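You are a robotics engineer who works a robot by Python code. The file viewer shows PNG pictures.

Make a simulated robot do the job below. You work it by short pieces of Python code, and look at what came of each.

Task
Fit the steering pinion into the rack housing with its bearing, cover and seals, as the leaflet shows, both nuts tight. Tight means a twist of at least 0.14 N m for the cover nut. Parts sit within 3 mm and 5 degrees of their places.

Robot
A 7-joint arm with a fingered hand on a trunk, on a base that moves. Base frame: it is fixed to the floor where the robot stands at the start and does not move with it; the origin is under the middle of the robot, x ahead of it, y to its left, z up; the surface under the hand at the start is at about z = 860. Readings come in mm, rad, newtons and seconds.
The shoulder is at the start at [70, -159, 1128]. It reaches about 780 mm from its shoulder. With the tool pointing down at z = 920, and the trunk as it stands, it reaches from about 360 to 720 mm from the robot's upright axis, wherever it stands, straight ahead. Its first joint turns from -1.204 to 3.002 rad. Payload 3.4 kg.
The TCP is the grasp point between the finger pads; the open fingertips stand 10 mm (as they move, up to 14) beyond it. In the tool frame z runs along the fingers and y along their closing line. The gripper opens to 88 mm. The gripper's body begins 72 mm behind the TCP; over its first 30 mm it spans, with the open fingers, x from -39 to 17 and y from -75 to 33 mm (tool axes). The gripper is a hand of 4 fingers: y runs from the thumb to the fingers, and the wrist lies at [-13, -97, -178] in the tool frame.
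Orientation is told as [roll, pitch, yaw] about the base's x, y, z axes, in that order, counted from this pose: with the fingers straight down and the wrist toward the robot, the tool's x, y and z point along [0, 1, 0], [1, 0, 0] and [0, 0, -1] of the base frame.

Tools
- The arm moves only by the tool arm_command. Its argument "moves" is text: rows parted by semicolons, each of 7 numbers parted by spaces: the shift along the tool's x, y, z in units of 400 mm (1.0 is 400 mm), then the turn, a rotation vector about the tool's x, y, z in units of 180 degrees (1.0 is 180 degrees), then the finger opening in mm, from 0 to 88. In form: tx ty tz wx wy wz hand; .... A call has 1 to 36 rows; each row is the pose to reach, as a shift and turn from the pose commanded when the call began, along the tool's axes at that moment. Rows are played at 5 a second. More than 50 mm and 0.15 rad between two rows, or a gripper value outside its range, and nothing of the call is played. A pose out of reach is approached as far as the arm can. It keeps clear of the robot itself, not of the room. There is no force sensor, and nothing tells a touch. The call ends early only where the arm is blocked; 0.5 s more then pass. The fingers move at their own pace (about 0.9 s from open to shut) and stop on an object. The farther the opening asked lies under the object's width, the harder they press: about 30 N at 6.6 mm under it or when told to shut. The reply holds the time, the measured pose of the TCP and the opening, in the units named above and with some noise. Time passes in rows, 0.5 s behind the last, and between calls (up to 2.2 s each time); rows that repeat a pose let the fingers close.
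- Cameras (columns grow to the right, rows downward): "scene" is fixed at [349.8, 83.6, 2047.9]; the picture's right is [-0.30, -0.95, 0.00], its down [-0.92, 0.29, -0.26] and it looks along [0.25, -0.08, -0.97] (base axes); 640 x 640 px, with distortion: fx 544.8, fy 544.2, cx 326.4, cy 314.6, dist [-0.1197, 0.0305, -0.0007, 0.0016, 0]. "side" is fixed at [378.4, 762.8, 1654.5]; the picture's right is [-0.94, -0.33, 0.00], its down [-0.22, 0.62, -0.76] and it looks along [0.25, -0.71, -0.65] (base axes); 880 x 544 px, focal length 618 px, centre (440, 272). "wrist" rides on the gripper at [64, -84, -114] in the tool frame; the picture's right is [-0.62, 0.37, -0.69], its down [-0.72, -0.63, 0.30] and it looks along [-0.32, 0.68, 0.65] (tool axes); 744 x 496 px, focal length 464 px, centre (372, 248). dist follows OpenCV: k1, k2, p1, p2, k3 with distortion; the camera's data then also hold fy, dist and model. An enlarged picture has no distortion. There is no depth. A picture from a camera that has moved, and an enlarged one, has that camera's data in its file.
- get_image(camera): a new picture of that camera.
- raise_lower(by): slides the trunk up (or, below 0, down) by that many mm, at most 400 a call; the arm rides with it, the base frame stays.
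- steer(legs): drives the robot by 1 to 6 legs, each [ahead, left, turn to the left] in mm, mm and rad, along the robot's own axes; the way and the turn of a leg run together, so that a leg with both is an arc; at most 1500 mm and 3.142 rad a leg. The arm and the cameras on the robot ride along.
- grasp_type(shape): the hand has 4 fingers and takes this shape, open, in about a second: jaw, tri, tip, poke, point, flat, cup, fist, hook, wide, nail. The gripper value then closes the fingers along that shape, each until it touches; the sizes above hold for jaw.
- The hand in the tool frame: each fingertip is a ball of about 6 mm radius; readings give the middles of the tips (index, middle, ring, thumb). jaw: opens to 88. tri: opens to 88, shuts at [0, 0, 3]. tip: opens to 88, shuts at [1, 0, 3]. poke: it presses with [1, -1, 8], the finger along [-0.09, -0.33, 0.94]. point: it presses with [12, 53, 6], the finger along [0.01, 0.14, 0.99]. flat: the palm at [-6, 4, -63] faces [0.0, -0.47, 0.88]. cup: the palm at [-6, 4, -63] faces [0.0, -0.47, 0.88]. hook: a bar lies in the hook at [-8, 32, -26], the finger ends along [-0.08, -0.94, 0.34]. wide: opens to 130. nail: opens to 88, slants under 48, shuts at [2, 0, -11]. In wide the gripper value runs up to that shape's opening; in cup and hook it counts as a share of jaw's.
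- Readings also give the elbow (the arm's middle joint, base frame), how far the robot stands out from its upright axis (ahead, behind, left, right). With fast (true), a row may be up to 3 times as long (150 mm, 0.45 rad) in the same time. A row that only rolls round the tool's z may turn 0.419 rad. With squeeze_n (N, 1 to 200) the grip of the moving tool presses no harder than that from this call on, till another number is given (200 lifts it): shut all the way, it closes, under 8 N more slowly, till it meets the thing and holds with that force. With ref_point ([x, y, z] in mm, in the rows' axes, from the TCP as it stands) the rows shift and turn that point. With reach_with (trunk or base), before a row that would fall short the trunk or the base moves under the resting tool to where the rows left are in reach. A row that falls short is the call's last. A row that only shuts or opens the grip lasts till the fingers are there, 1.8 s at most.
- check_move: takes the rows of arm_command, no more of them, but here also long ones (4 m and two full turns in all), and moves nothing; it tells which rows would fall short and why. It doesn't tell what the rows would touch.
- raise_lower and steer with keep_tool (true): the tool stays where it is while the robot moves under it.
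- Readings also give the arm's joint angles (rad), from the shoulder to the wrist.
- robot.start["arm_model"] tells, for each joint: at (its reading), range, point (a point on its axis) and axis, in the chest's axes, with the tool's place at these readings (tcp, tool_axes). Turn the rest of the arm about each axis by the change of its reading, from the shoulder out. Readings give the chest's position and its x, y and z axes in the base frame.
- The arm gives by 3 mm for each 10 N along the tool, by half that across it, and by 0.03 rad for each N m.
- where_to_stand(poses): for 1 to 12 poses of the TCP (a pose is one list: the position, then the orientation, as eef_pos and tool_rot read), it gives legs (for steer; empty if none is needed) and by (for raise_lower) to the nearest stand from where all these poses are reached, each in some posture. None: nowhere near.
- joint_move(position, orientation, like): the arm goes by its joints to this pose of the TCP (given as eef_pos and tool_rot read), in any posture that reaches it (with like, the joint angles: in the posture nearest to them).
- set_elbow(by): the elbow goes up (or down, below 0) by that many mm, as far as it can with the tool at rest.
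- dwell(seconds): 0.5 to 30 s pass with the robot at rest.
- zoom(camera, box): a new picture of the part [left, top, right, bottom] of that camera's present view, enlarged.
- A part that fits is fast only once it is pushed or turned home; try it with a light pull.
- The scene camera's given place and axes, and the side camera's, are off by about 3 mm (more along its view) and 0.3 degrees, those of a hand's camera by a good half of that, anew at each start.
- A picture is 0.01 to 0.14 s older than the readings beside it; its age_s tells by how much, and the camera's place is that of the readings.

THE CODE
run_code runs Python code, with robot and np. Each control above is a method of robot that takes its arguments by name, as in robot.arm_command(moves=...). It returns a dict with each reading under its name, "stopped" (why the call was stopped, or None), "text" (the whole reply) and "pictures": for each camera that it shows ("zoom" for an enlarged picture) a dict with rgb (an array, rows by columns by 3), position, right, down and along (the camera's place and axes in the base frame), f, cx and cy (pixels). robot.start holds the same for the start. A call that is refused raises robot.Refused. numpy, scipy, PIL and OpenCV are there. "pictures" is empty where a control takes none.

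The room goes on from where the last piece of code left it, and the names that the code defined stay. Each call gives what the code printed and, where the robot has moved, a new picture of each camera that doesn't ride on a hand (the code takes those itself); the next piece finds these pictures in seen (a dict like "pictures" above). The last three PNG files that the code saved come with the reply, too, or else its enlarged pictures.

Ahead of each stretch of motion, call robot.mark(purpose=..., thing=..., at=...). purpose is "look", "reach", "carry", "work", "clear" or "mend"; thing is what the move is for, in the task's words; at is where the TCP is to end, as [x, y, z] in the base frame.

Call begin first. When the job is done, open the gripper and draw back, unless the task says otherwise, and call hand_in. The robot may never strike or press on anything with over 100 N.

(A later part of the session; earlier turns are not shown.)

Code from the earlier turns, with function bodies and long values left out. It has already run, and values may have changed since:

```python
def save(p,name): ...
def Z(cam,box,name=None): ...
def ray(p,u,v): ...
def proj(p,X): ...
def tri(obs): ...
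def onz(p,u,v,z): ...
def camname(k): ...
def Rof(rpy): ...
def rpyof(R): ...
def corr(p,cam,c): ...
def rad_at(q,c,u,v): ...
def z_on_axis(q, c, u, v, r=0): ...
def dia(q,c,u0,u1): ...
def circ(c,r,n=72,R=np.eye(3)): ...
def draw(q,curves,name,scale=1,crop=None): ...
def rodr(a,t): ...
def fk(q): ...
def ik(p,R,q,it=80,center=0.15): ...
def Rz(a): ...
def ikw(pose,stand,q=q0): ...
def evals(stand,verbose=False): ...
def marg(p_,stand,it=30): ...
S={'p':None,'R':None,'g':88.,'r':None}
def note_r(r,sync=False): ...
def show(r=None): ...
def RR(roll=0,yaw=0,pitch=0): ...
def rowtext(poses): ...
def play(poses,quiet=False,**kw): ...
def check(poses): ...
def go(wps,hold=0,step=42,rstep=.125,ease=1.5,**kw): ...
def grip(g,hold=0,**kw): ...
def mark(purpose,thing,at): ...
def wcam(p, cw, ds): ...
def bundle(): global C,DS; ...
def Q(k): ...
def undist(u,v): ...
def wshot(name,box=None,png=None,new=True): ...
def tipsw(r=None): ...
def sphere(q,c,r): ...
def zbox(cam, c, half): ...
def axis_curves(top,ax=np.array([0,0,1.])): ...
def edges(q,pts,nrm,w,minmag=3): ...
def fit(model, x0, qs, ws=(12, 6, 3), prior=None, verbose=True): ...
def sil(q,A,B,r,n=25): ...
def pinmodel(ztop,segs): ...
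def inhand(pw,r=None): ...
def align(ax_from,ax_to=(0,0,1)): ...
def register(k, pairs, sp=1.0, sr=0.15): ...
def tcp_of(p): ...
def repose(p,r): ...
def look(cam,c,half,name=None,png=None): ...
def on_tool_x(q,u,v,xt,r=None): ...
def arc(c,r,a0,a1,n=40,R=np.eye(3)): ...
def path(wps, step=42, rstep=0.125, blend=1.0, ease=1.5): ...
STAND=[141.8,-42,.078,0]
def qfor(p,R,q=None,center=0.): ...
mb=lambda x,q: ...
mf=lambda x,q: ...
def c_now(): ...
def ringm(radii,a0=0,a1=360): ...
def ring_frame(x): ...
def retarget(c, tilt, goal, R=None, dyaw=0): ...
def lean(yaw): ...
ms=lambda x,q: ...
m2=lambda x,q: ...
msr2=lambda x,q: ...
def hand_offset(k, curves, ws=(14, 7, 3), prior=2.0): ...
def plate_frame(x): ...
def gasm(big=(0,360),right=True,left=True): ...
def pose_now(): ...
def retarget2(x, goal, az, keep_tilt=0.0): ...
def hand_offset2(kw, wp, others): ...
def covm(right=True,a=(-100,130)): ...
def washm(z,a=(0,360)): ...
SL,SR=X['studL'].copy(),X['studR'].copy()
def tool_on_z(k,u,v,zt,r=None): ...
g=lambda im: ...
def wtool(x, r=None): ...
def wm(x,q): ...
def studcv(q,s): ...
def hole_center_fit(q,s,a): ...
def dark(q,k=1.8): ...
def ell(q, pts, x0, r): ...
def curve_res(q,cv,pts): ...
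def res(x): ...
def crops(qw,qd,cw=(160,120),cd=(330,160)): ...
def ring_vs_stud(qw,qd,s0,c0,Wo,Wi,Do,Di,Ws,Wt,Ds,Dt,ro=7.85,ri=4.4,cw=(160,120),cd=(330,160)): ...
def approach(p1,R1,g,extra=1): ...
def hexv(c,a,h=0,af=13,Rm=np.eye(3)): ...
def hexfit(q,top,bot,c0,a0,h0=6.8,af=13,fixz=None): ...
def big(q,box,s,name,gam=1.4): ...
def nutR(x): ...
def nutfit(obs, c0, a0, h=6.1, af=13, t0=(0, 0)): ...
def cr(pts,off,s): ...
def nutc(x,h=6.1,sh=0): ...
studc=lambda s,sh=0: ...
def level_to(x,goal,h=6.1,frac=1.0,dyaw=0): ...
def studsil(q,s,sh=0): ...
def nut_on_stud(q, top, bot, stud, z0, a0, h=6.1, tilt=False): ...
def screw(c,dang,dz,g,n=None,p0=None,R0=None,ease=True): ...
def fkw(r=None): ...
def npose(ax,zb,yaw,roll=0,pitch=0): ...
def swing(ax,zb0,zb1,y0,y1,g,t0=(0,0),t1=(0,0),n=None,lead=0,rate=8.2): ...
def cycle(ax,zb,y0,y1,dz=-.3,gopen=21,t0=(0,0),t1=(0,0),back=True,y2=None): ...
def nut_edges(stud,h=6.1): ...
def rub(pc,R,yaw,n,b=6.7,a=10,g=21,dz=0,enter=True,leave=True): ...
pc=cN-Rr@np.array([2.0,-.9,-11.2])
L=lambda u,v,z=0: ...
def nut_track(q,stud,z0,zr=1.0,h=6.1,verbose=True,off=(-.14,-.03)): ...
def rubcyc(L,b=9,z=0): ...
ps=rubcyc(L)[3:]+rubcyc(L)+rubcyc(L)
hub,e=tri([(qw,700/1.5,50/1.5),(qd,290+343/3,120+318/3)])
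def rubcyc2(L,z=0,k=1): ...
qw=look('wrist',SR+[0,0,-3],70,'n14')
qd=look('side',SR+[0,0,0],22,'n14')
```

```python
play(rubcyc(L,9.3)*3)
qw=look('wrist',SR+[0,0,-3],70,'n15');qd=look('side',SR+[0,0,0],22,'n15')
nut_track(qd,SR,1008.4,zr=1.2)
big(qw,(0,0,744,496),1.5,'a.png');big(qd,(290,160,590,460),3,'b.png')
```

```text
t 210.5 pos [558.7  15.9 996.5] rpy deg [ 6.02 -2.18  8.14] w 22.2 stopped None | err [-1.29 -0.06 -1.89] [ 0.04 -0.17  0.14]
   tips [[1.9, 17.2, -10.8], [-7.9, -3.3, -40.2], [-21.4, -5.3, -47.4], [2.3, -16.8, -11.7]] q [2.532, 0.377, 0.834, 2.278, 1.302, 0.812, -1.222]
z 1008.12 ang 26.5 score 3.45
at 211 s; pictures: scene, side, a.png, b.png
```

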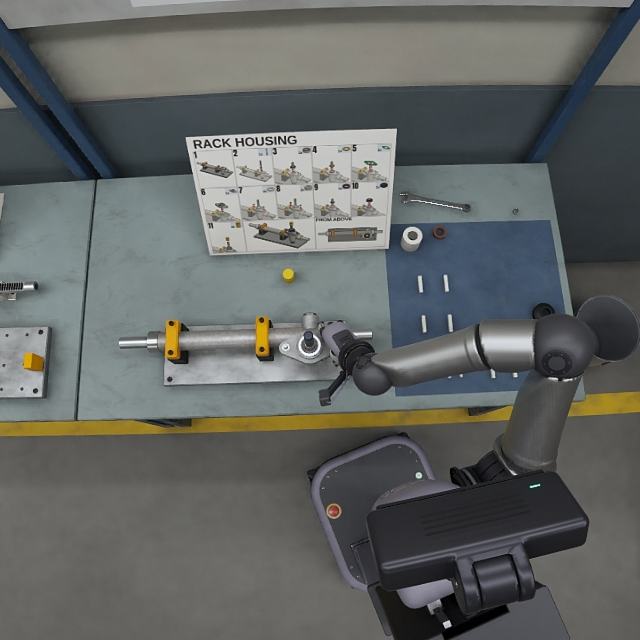

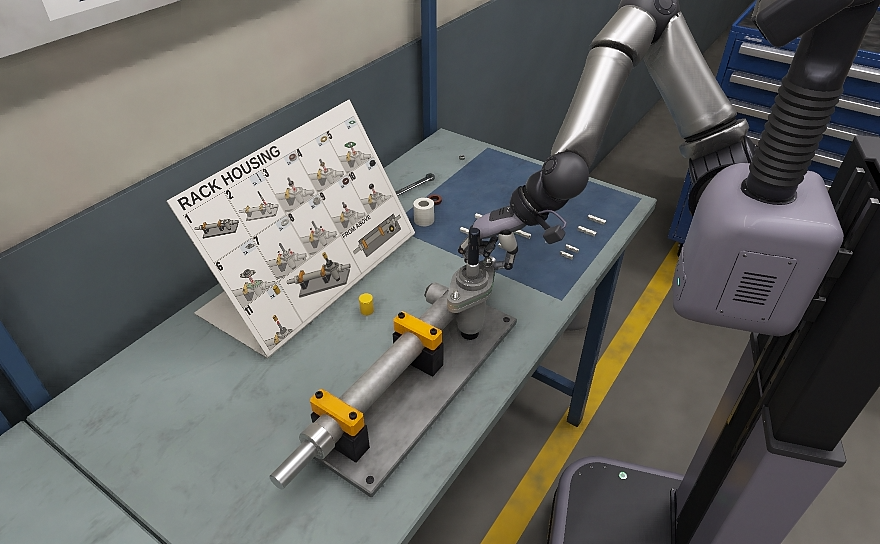

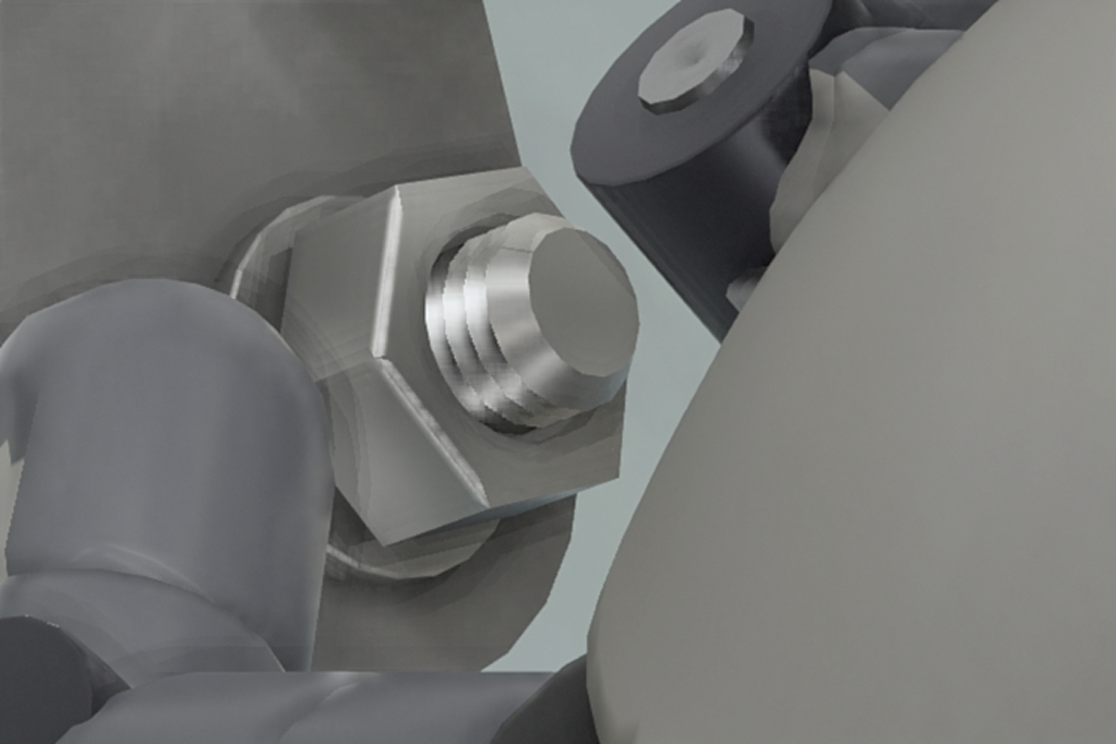

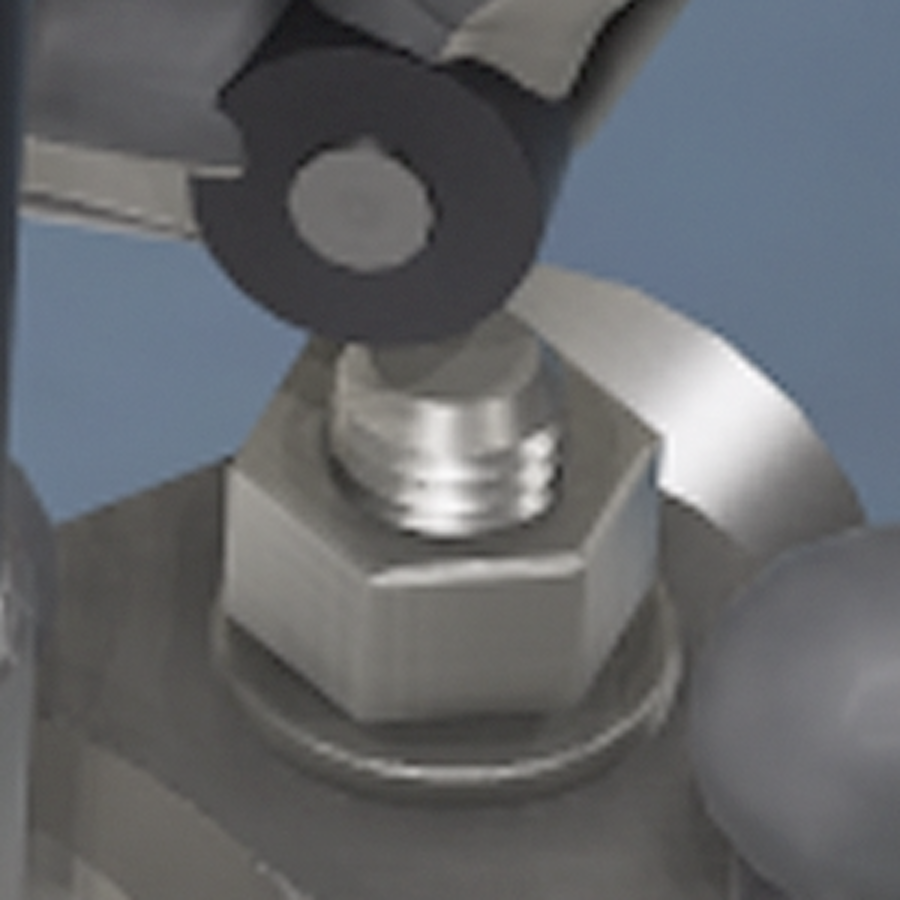

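```python
play(rubcyc(L,9.5)*2)
qw=look('wrist',SR+[0,0,-3],70,'n16');qd=look('side',SR+[0,0,0],22,'n16')
nut_track(qd,SR,1007.6,zr=1.0)
big(qw,(0,0,744,496),1.5,'a.png');big(qd,(290,160,590,460),3,'b.png')
```

```text
t 215.9 pos [560.3  15.1 995.6] rpy deg [ 5.9  -2.18  8.14] w 21.0 stopped None | err [ 0.31 -0.86 -2.79] [-0.07 -0.19  0.13]
   tips [[1.9, 16.6, -10.5], [-7.9, -3.3, -40.2], [-21.4, -5.3, -47.4], [2.3, -16.8, -11.7]] q [2.541, 0.368, 0.826, 2.276, 1.304, 0.799, -1.218]
z 1007.35 ang 28.5 score 3.43
at 216 s; pictures: scene, side, a.png, b.png
```

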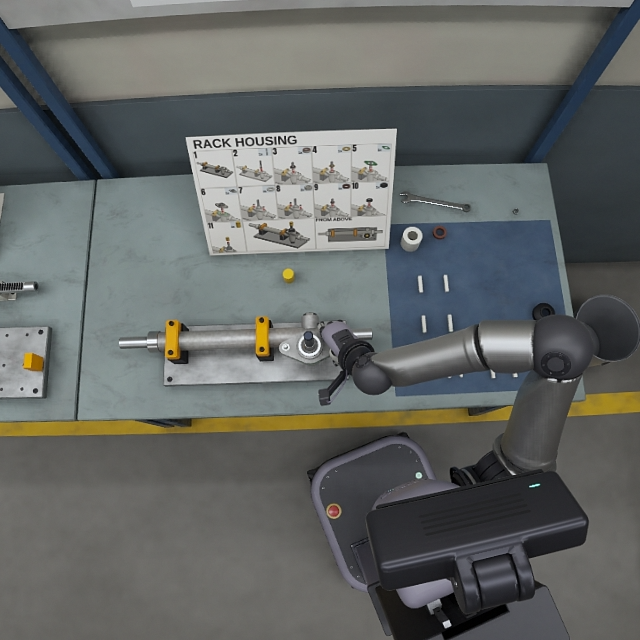

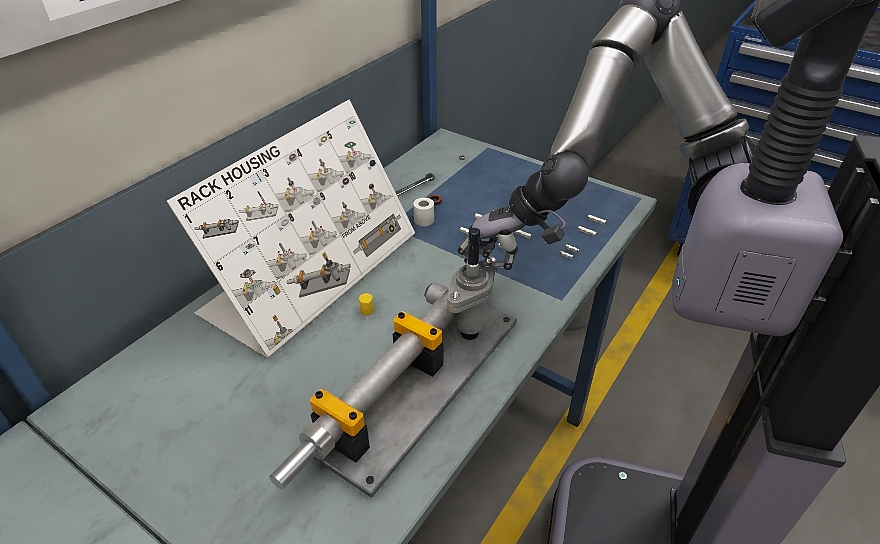

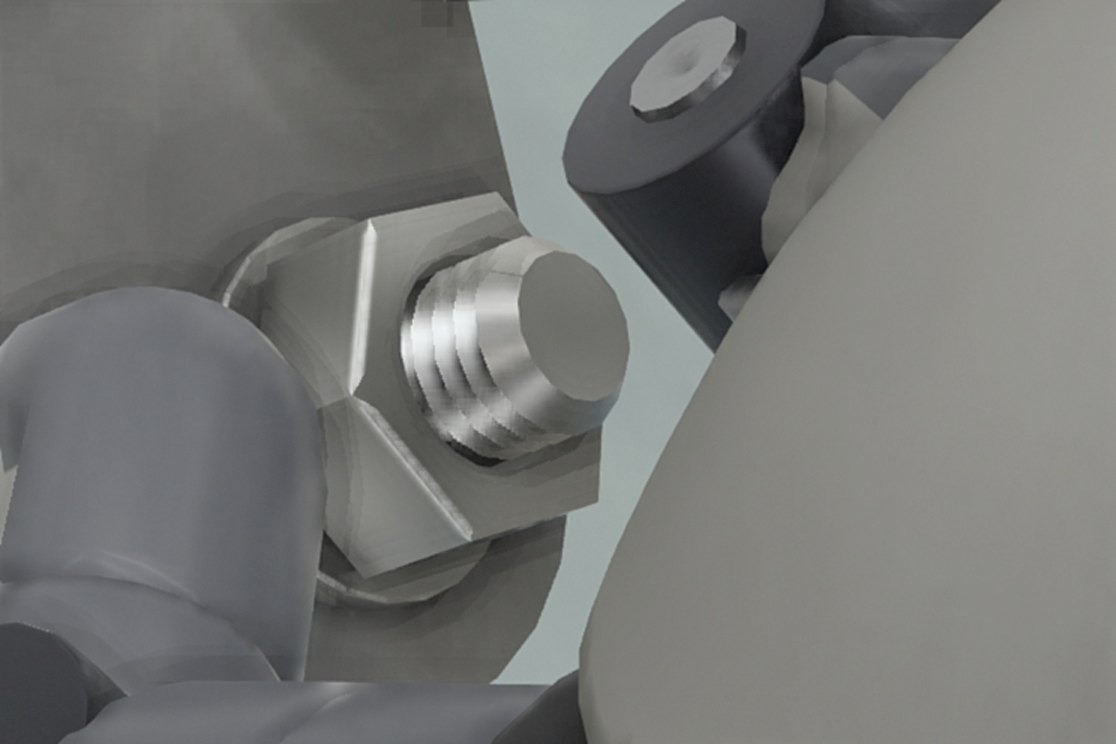

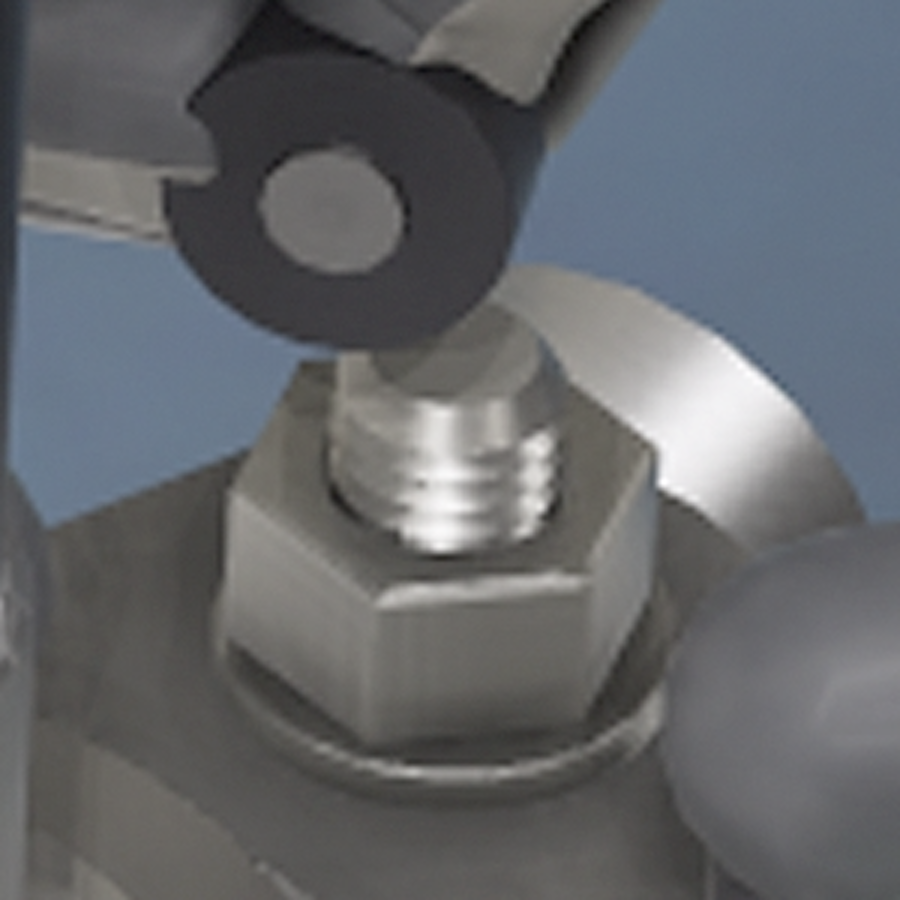

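```python
play(rubcyc(L,9.5))
qw=look('wrist',SR+[0,0,-3],70,'n17');qd=look('side',SR+[0,0,0],22,'n17')
nut_track(qd,SR,1007.1,zr=.7)
big(qw,(0,0,744,496),1.5,'a.png');big(qd,(290,160,590,460),3,'b.png')
```

```text
t 218.8 pos [560.2  16.3 997.3] rpy deg [ 6.02 -2.18  8.14] w 21.7 stopped None | err [ 0.21  0.34 -1.09] [ 0.04 -0.17  0.14]
   tips [[1.9, 16.6, -10.5], [-7.9, -3.3, -40.2], [-21.4, -5.3, -47.4], [2.3, -16.8, -11.7]] q [2.534, 0.377, 0.833, 2.276, 1.302, 0.81, -1.222]
z 1006.98 ang 42.0 score 3.13
at 219 s; pictures: scene, side, a.png, b.png
```

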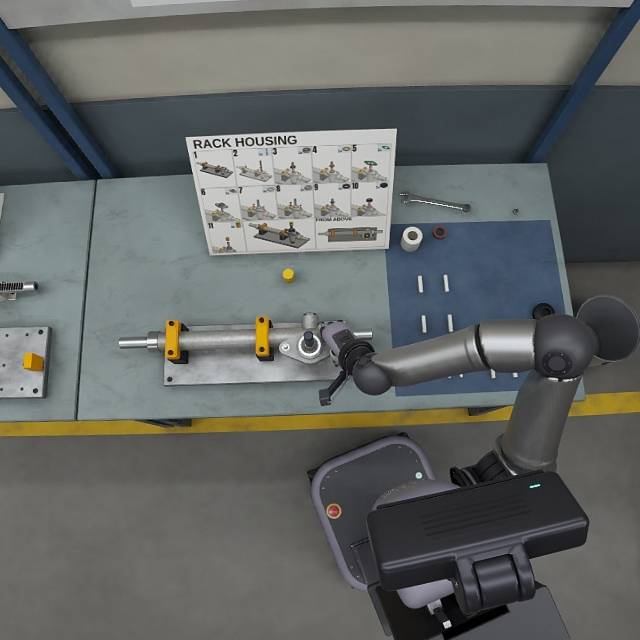

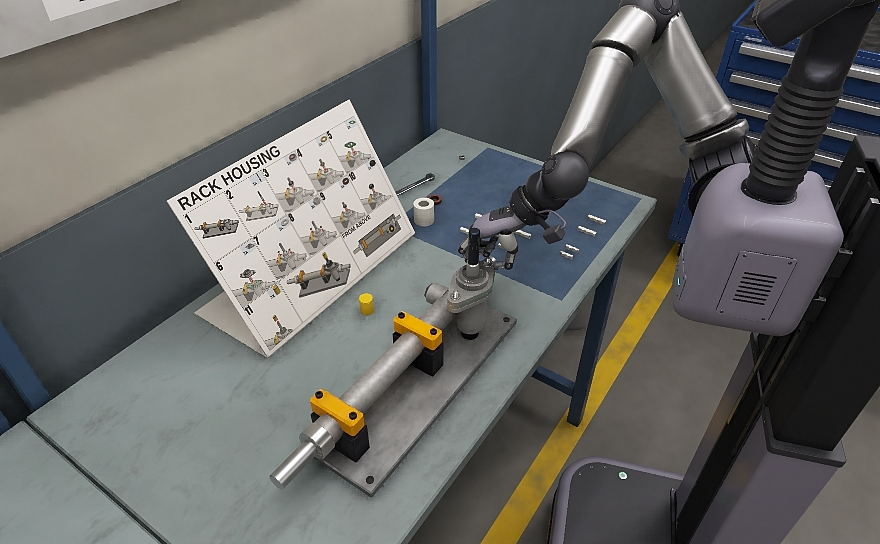

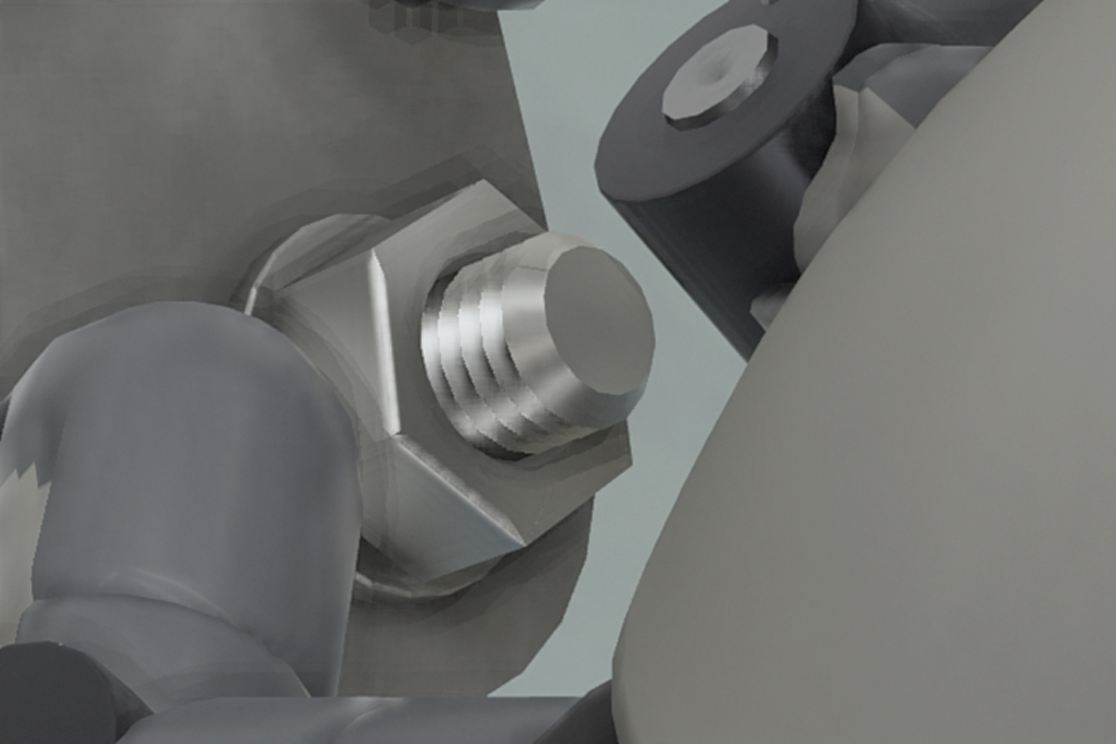

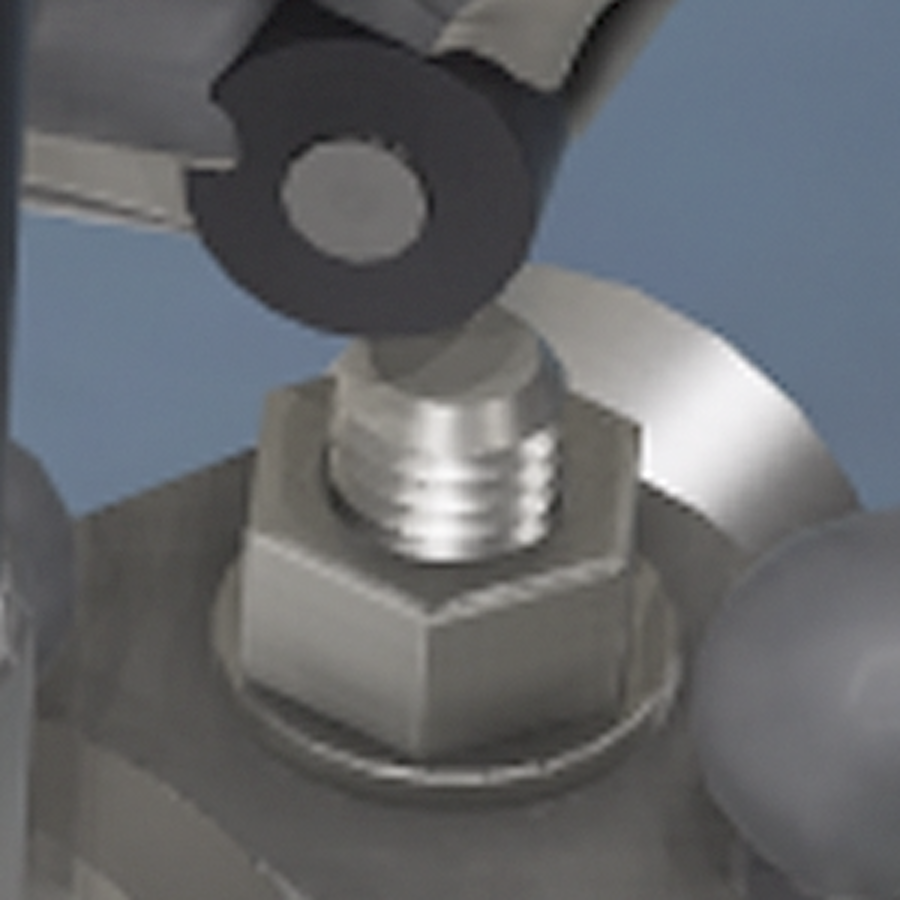

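```python
AXR=np.array([560.5,5.0]);ZB=1009.5
p,R=npose(AXR,ZB,15,6,-2);print(p-pc)
play([(S['p']*.4+p*.6,RR(6,12,-2),21),(p,R,21),(p,R,0),(p,R,0)],squeeze_n=35)
print(fkw()[0]-S['p'])
qw=look('wrist',SR+[0,0,-5],70,'n18');qd=look('side',SR+[0,0,0],22,'n18')
nut_track(qd,SR,1007.0,zr=.4)
big(qw,(0,0,744,496),1.5,'a.png');big(qd,(290,160,590,460),3,'b.png')
```

```text
[ 1.24  0.24 -0.47]
t 221.4 pos [562.9   3.7 998.9] rpy deg [ 5.96 -2.12 14.84] w 5.3 stopped None | err [ 0.07 -1.11  0.98] [-0.01 -0.13 -0.16]
   tips [[3.4, 8.1, -10.1], [-7.7, -3.0, -47.1], [-21.1, -4.8, -51.8], [1.7, -12.5, -11.2]] q [2.543, 0.457, 0.785, 2.293, 1.274, 0.719, -1.374]
[-0.59 -1.22  0.94]
z 1006.99 ang 43.5 score 2.24
at 221 s; pictures: scene, side, a.png, b.png
```

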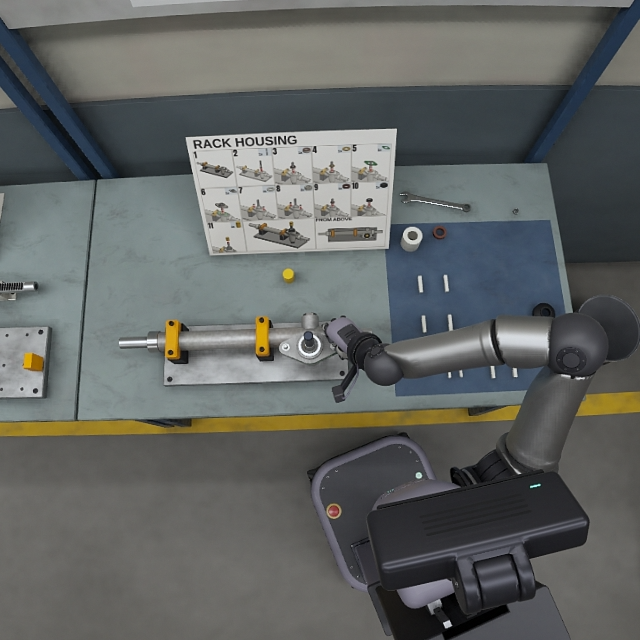

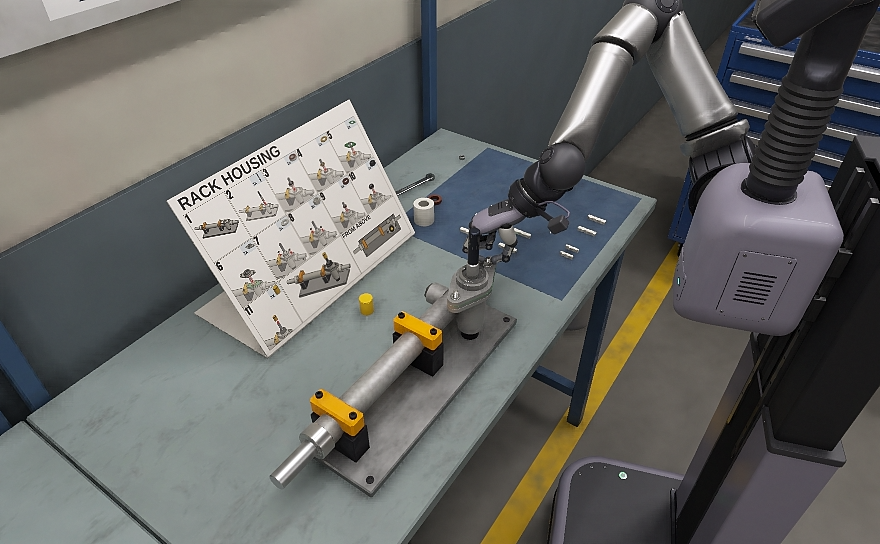

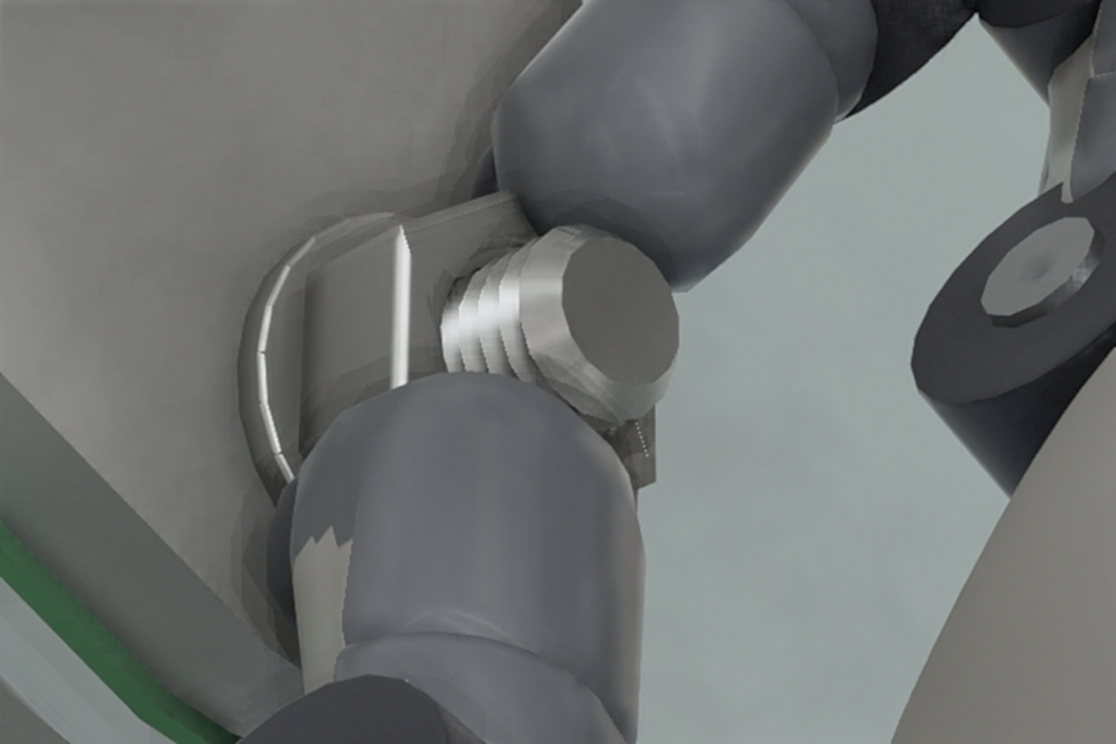

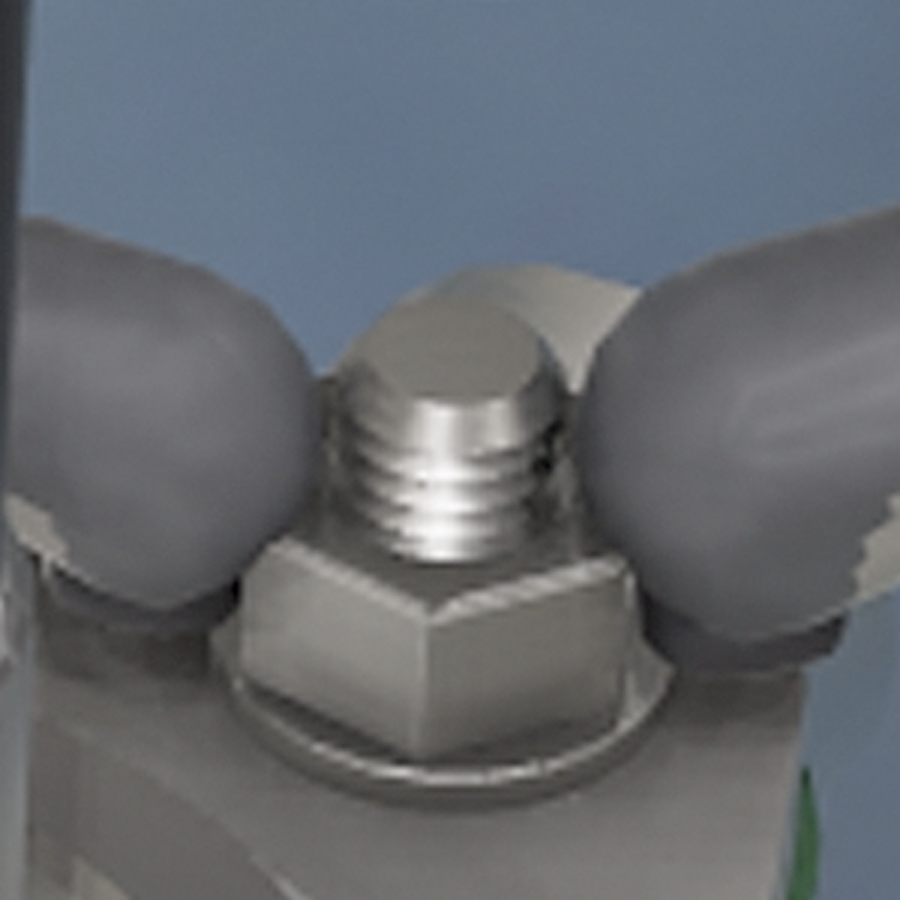

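```python
play(swing(AXR,ZB,ZB-.2,15,-10,0,(6,-2),(6,-2),rate=6.5))
print(fkw()[0]-S['p'])
qw=look('wrist',SR+[0,0,-5],70,'n19');qd=look('side',SR+[0,0,0],22,'n19')
nut_track(qd,SR,1006.9,zr=.3)
big(qw,(0,0,744,496),1.5,'a.png');big(qd,(290,160,590,460),3,'b.png')
```

```text
t 223.0 pos [ 561.6    2.4 1000.2] rpy deg [ 6.42 -2.18 -9.8 ] w 0.3 stopped None | err [-0.94 -1.44  2.48] [ 0.38 -0.25  0.22]
   tips [[4.3, 5.1, -11.1], [-7.2, -3.2, -48.5], [-21.3, -4.1, -54.6], [1.9, -8.7, -12.0]] q [2.553, 0.291, 0.857, 2.25, 1.422, 0.979, -0.983]
[ 0.18 -0.97  3.5 ]
z 1006.92 ang 27.5 score 2.01
at 223 s; pictures: scene, side, a.png, b.png
```

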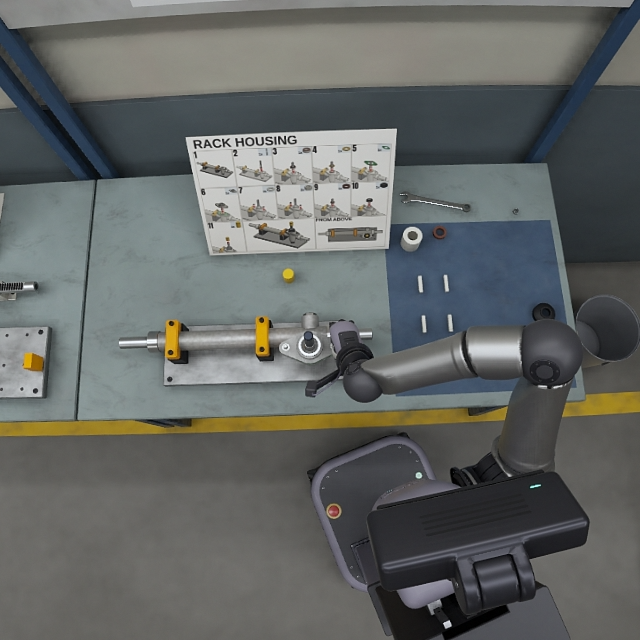

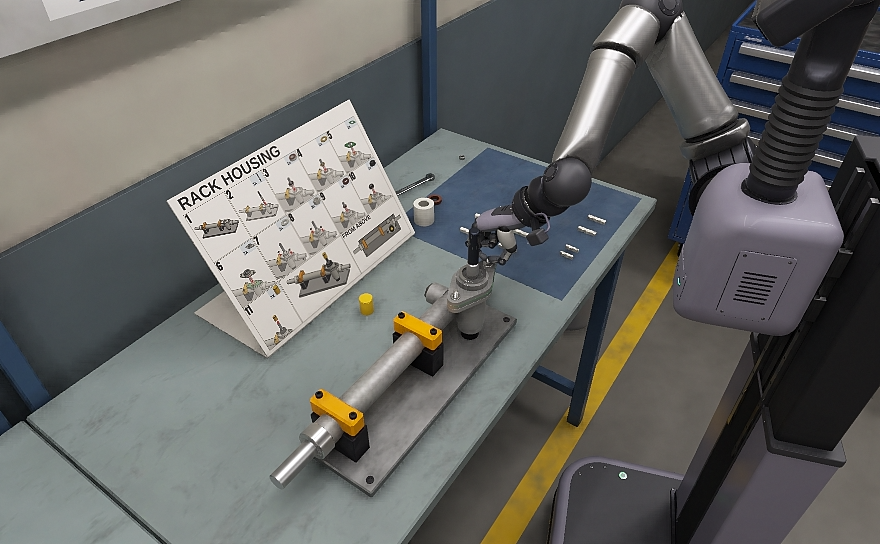

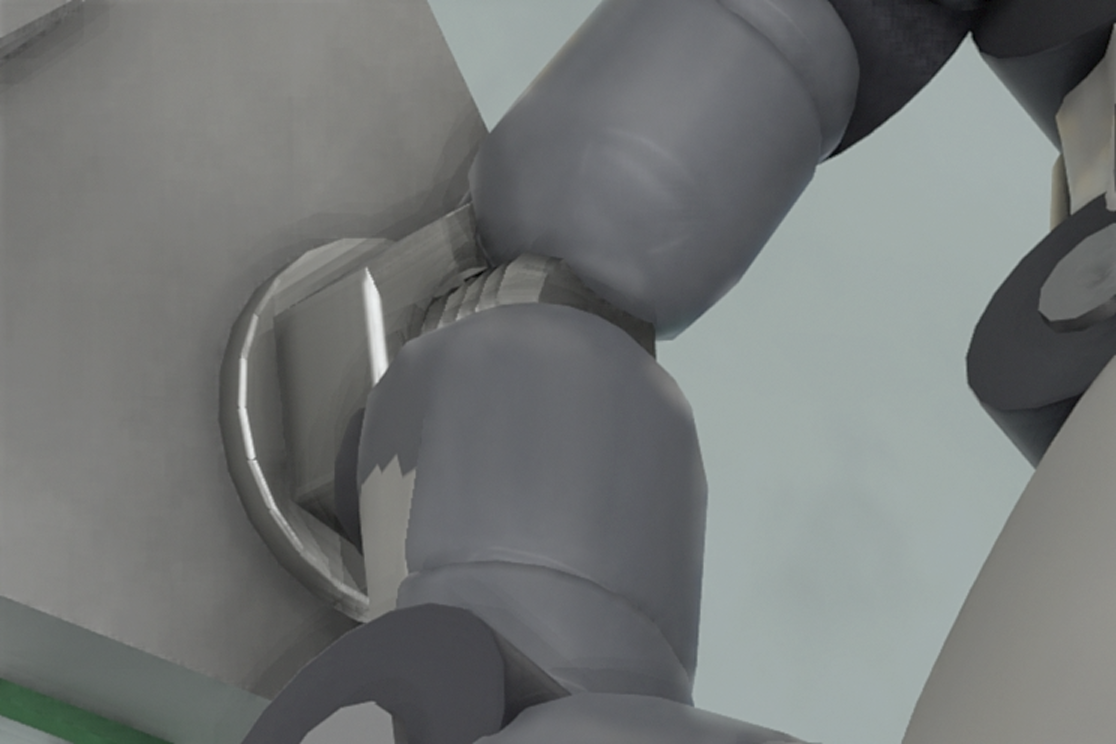

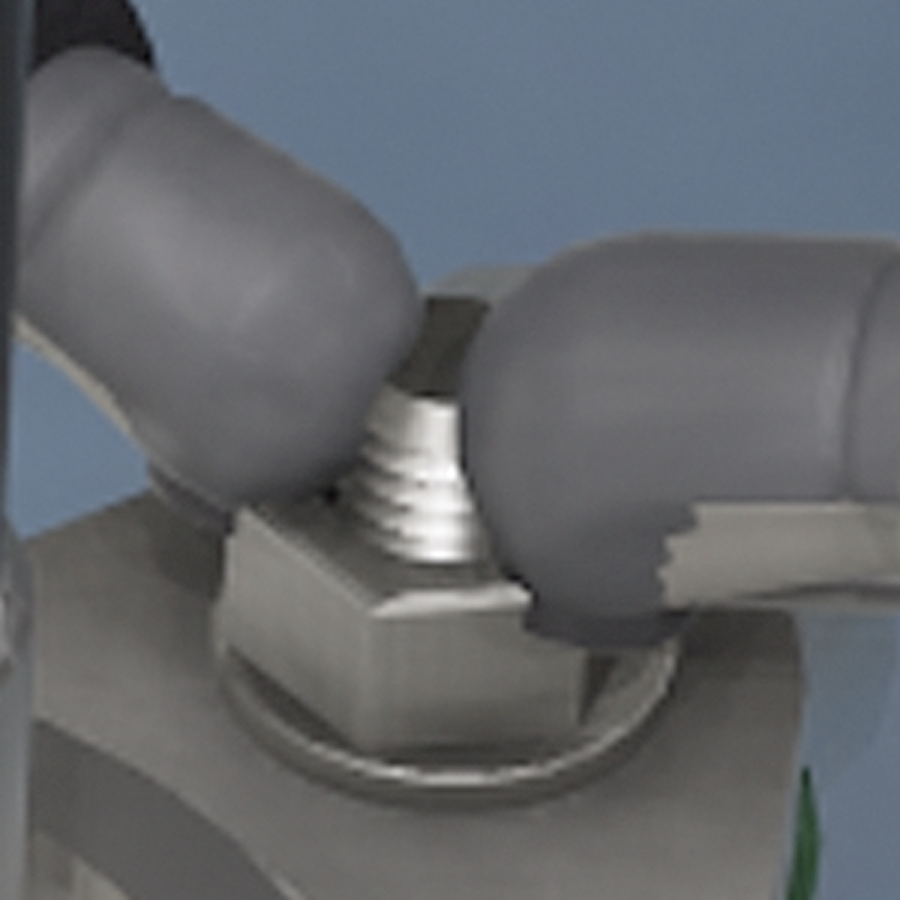

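```python
nA=np.array([770.8,-523.5,869.1])
for yaw in (-28,-32,-36,-40):
    Rn=RR(-7,yaw,-2.5);pA=nA-[0,0,-.5]-Rn@np.array([2.2,-1.2,-11.3])
    print(yaw,pA,round(marg(np.r_[pA,rpyof(Rn)],STAND),3))
    ps=[(S['p']+[0,0,30],S['R'],26),(np.array([650,-300,1000.]),RR(0,-20),26),(pA+[0,0,40],Rn,26),(pA,Rn,26)]
    check(ps)
q=look('scene',nA,25,'nA0','a.png')
```

```text
-28 [ 770.61 -527.43  858.72] 0.498
every row is in reach
fingertips at the last pose, as now bent (base frame): [[778.0, -524.0, 868.0], [767.0, -526.0, 907.0], [759.0, -537.0, 915.0], [764.0, -520.0, 869.0]]
-32 [ 770.33 -527.41  858.72] 0.606
every row is in reach
fingertips at the last pose, as now bent (base frame): [[778.0, -525.0, 868.0], [767.0, -526.0, 907.0], [758.0, -536.0, 915.0], [765.0, -519.0, 869.0]]
-36 [ 770.06 -527.37  858.72] 0.7
every row is in reach
fingertips at the last pose, as now bent (base frame): [[777.0, -525.0, 869.0], [767.0, -525.0, 907.0], [757.0, -535.0, 915.0], [765.0, -519.0, 869.0]]
-40 [ 769.8  -527.31  858.72] 0.782
every row is in reach
fingertips at the last pose, as now bent (base frame): [[777.0, -526.0, 869.0], [766.0, -525.0, 907.0], [756.0, -534.0, 915.0], [765.0, -518.0, 869.0]]
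at 223 s; pictures: scene, side, a.png
```

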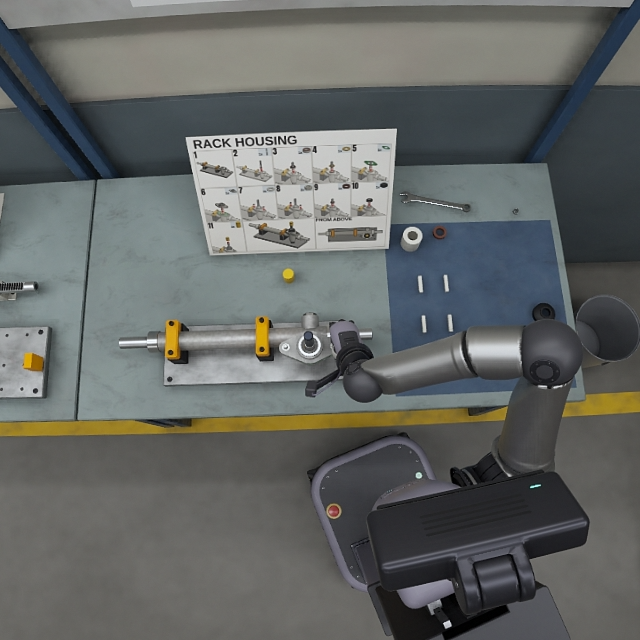

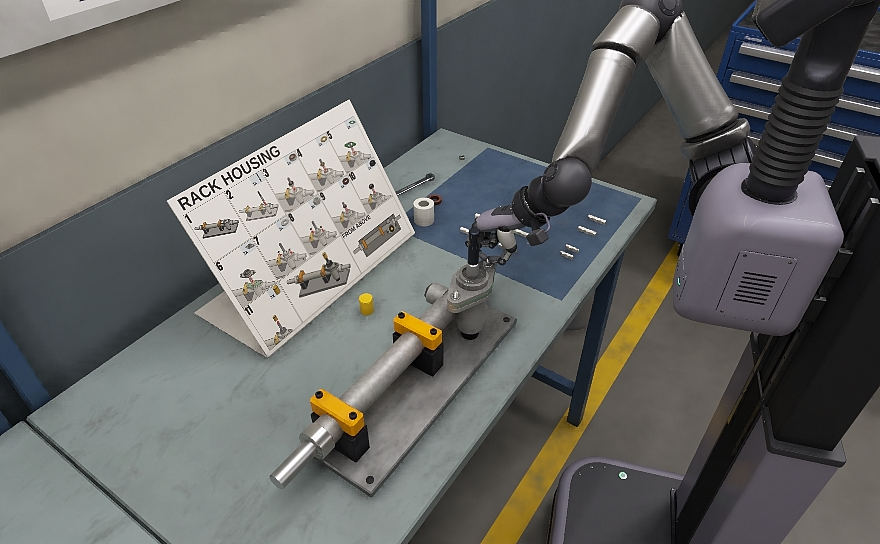

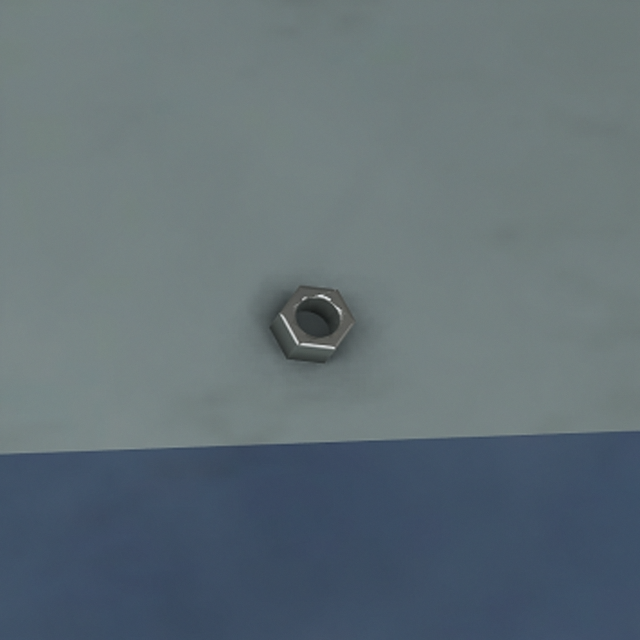

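```python
Rn=RR(-7,-29,-2.5);pA=np.array([770.8,-523.5,869.4])-Rn@np.array([2.2,-1.2,-11.3])
pB=pA+[0,0,8]
p0=S['p'].copy()
mark('clear','cover nut',p0+[0,0,28])
play([(p0+[0,0,2],S['R'],26),(p0+[0,0,3],S['R'],26)],quiet=True)
mark('reach','cover nut',pA)
wps=[(p0+[0,-2,28],None,26,20),(p0+[4,-50,36],RR(4,-12,-2),26),(np.r_[pB[:2]+[-35,70],935],RR(-6,-27,-2.5),26),(pB+[0,0,24],Rn,26),(pB,Rn,26,20)]
ps=path(wps);print(len(ps));check(ps)
play(ps)
qw=look('wrist',nA,70,'nA1');qd=look('side',nA,45,'nA1')
big(qw,(0,0,744,496),1.5,'a.png',2);big(qd,(290,120,590,370),3,'b.png',1.8)
```

```text
18
every row is in reach
fingertips at the last pose, as now bent (base frame): [[787.0, -532.0, 877.0], [765.0, -525.0, 911.0], [758.0, -536.0, 920.0], [753.0, -515.0, 876.0]]
t 228.9 pos [ 770.6 -526.3  865.4] rpy deg [ -6.99  -2.58 -28.82] w 26.2 stopped None | err [ 0.06  1.13 -1.12] [-0.03 -0.07  0.18]
   tips [[1.6, 18.7, -10.6], [-7.1, -4.0, -39.8], [-20.9, -6.4, -47.0], [1.5, -20.2, -11.0]] q [1.861, 0.881, 0.475, 0.874, 1.772, 0.508, -2.485]
at 229 s; pictures: scene, side, a.png, b.png
```

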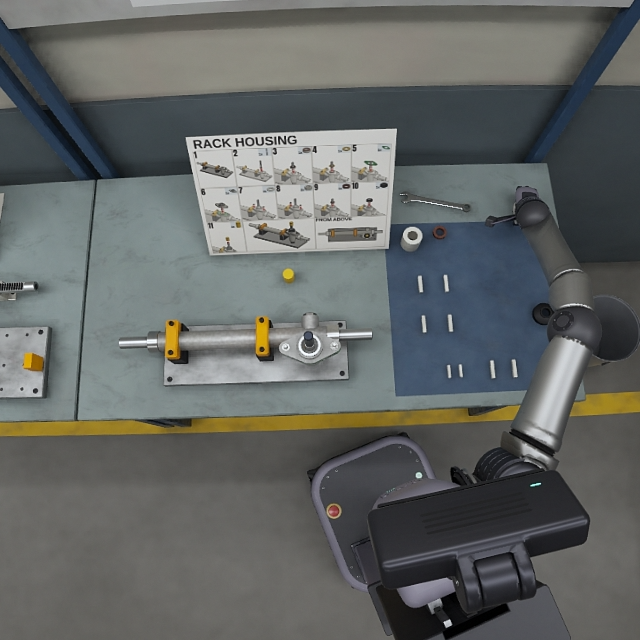

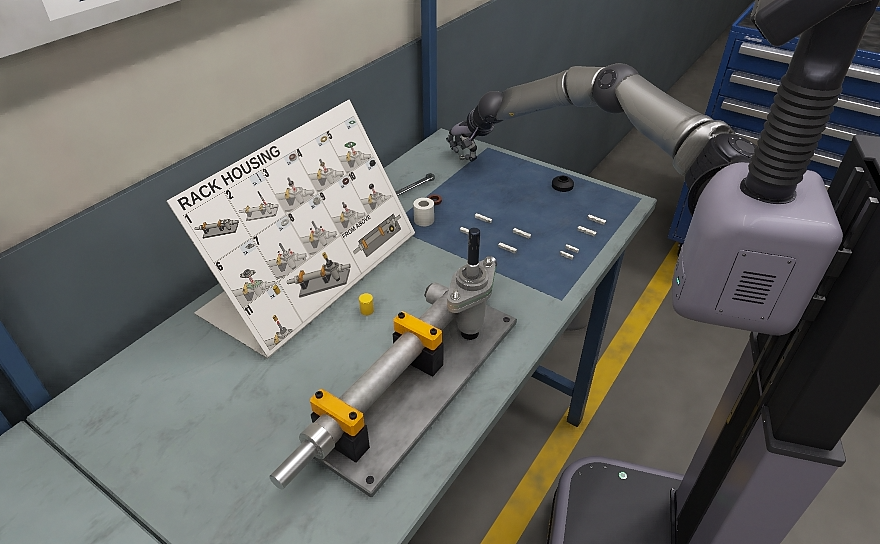

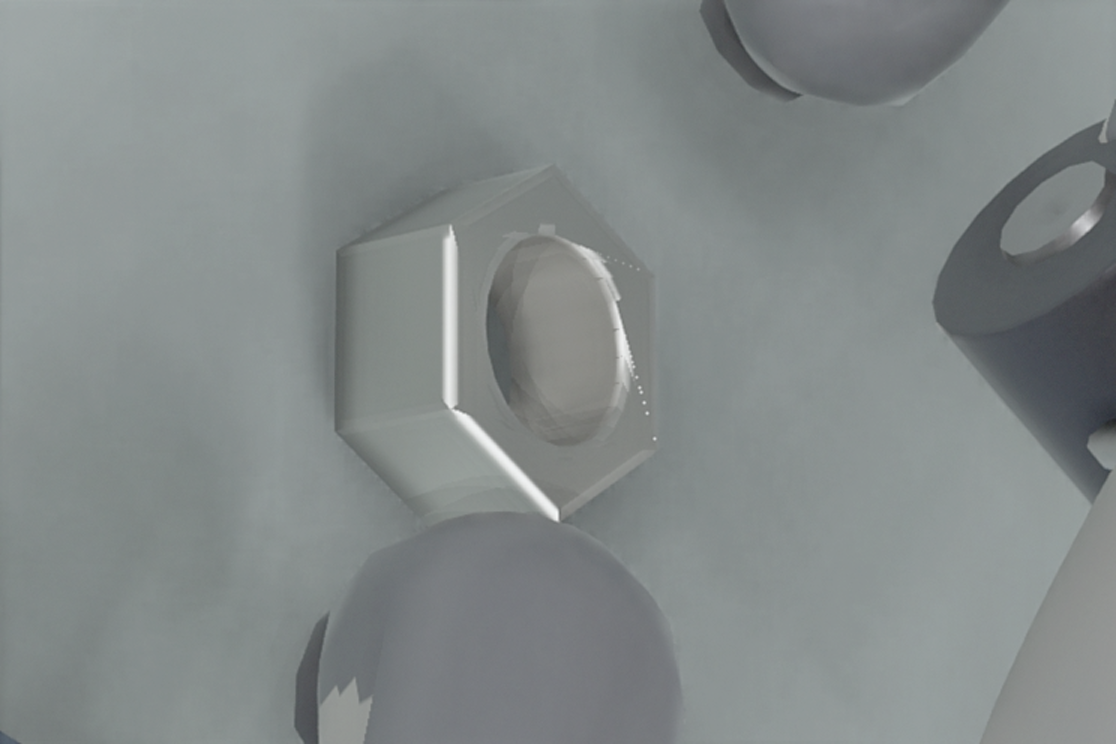

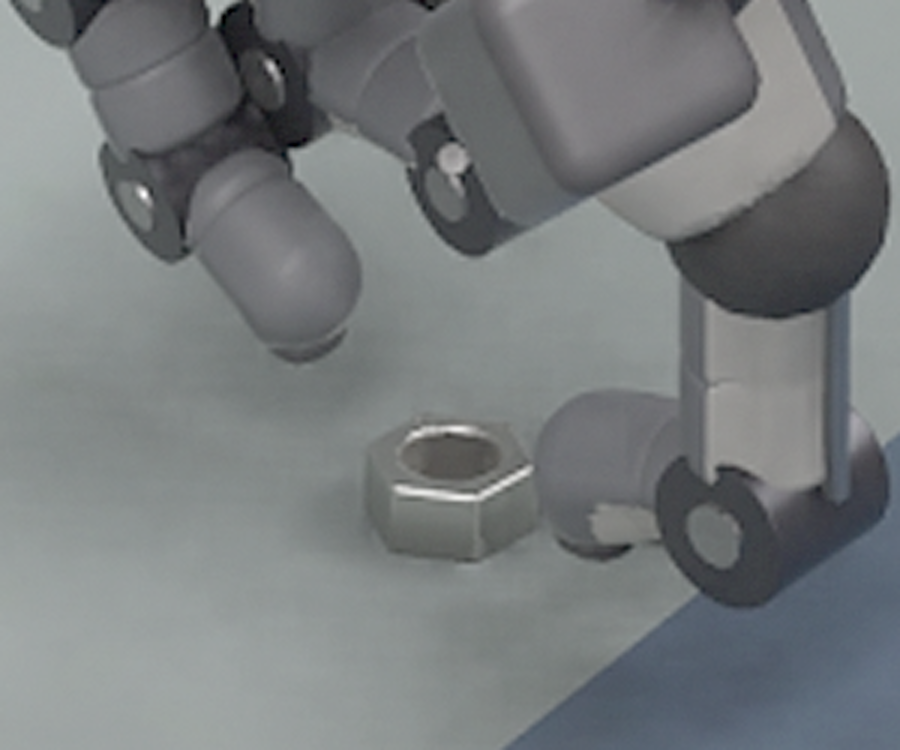

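```python
ow=(qw,cr([(553,164),(656,273),(657,448),(560,520),(452,407),(450,225)],(0,0),1.5),cr([(338,250),(336,431)],(0,0),1.5))
xw=nutfit([ow],nA,2);print('tool',inhand(xw[:3]))
u2,v2=proj(qw,xw[:3])
off=hand_offset2('nA1_wrist',[(nA,u2,v2)],[('nA1_side',0,290+295/3,120+279/3),('nA1_side',3,290+600/3,120+462/3)])
print('nut top in tool',inhand(nA-off),proj(qd,nA),(290+449/3,120+455/3))
for zt in (-6,-5,-4,-3,-2,-1):
    c=tool_on_z('nA1_wrist',u2,v2,zt);print(zt,c,'world offset from pinch',S['R']@(c-np.array([2.2,-1.2,-11.3])))
```

```text
nut [ 771.74 -526.63  866.35    0.41    0.15    5.74    0.      0.      0.  ] rms 0.99
tool [ 0.16  1.2  -0.92]
offset [-0.93  3.12  2.77] [-0.29  0.2  -0.47  0.75  1.73  1.88]
nut top in tool [ 0.16  1.19 -0.9 ] [440.2  272.14] (439.66666666666663, 271.66666666666663)
-6 [ 3.06 -2.76 -6.  ] world offset from pinch [-1.06  0.83 -5.43]
-5 [ 2.49 -1.98 -5.  ] world offset from pinch [-0.68 -0.17 -6.32]
-4 [ 1.92 -1.2  -4.  ] world offset from pinch [-0.3  -1.17 -7.2 ]
-3 [ 1.35 -0.42 -3.  ] world offset from pinch [ 0.09 -2.17 -8.09]
-2 [ 0.77  0.36 -2.  ] world offset from pinch [ 0.47 -3.18 -8.98]
-1 [ 0.2   1.14 -1.  ] world offset from pinch [ 0.85 -4.18 -9.87]
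at 229 s; pictures: none, as the robot has not moved
```

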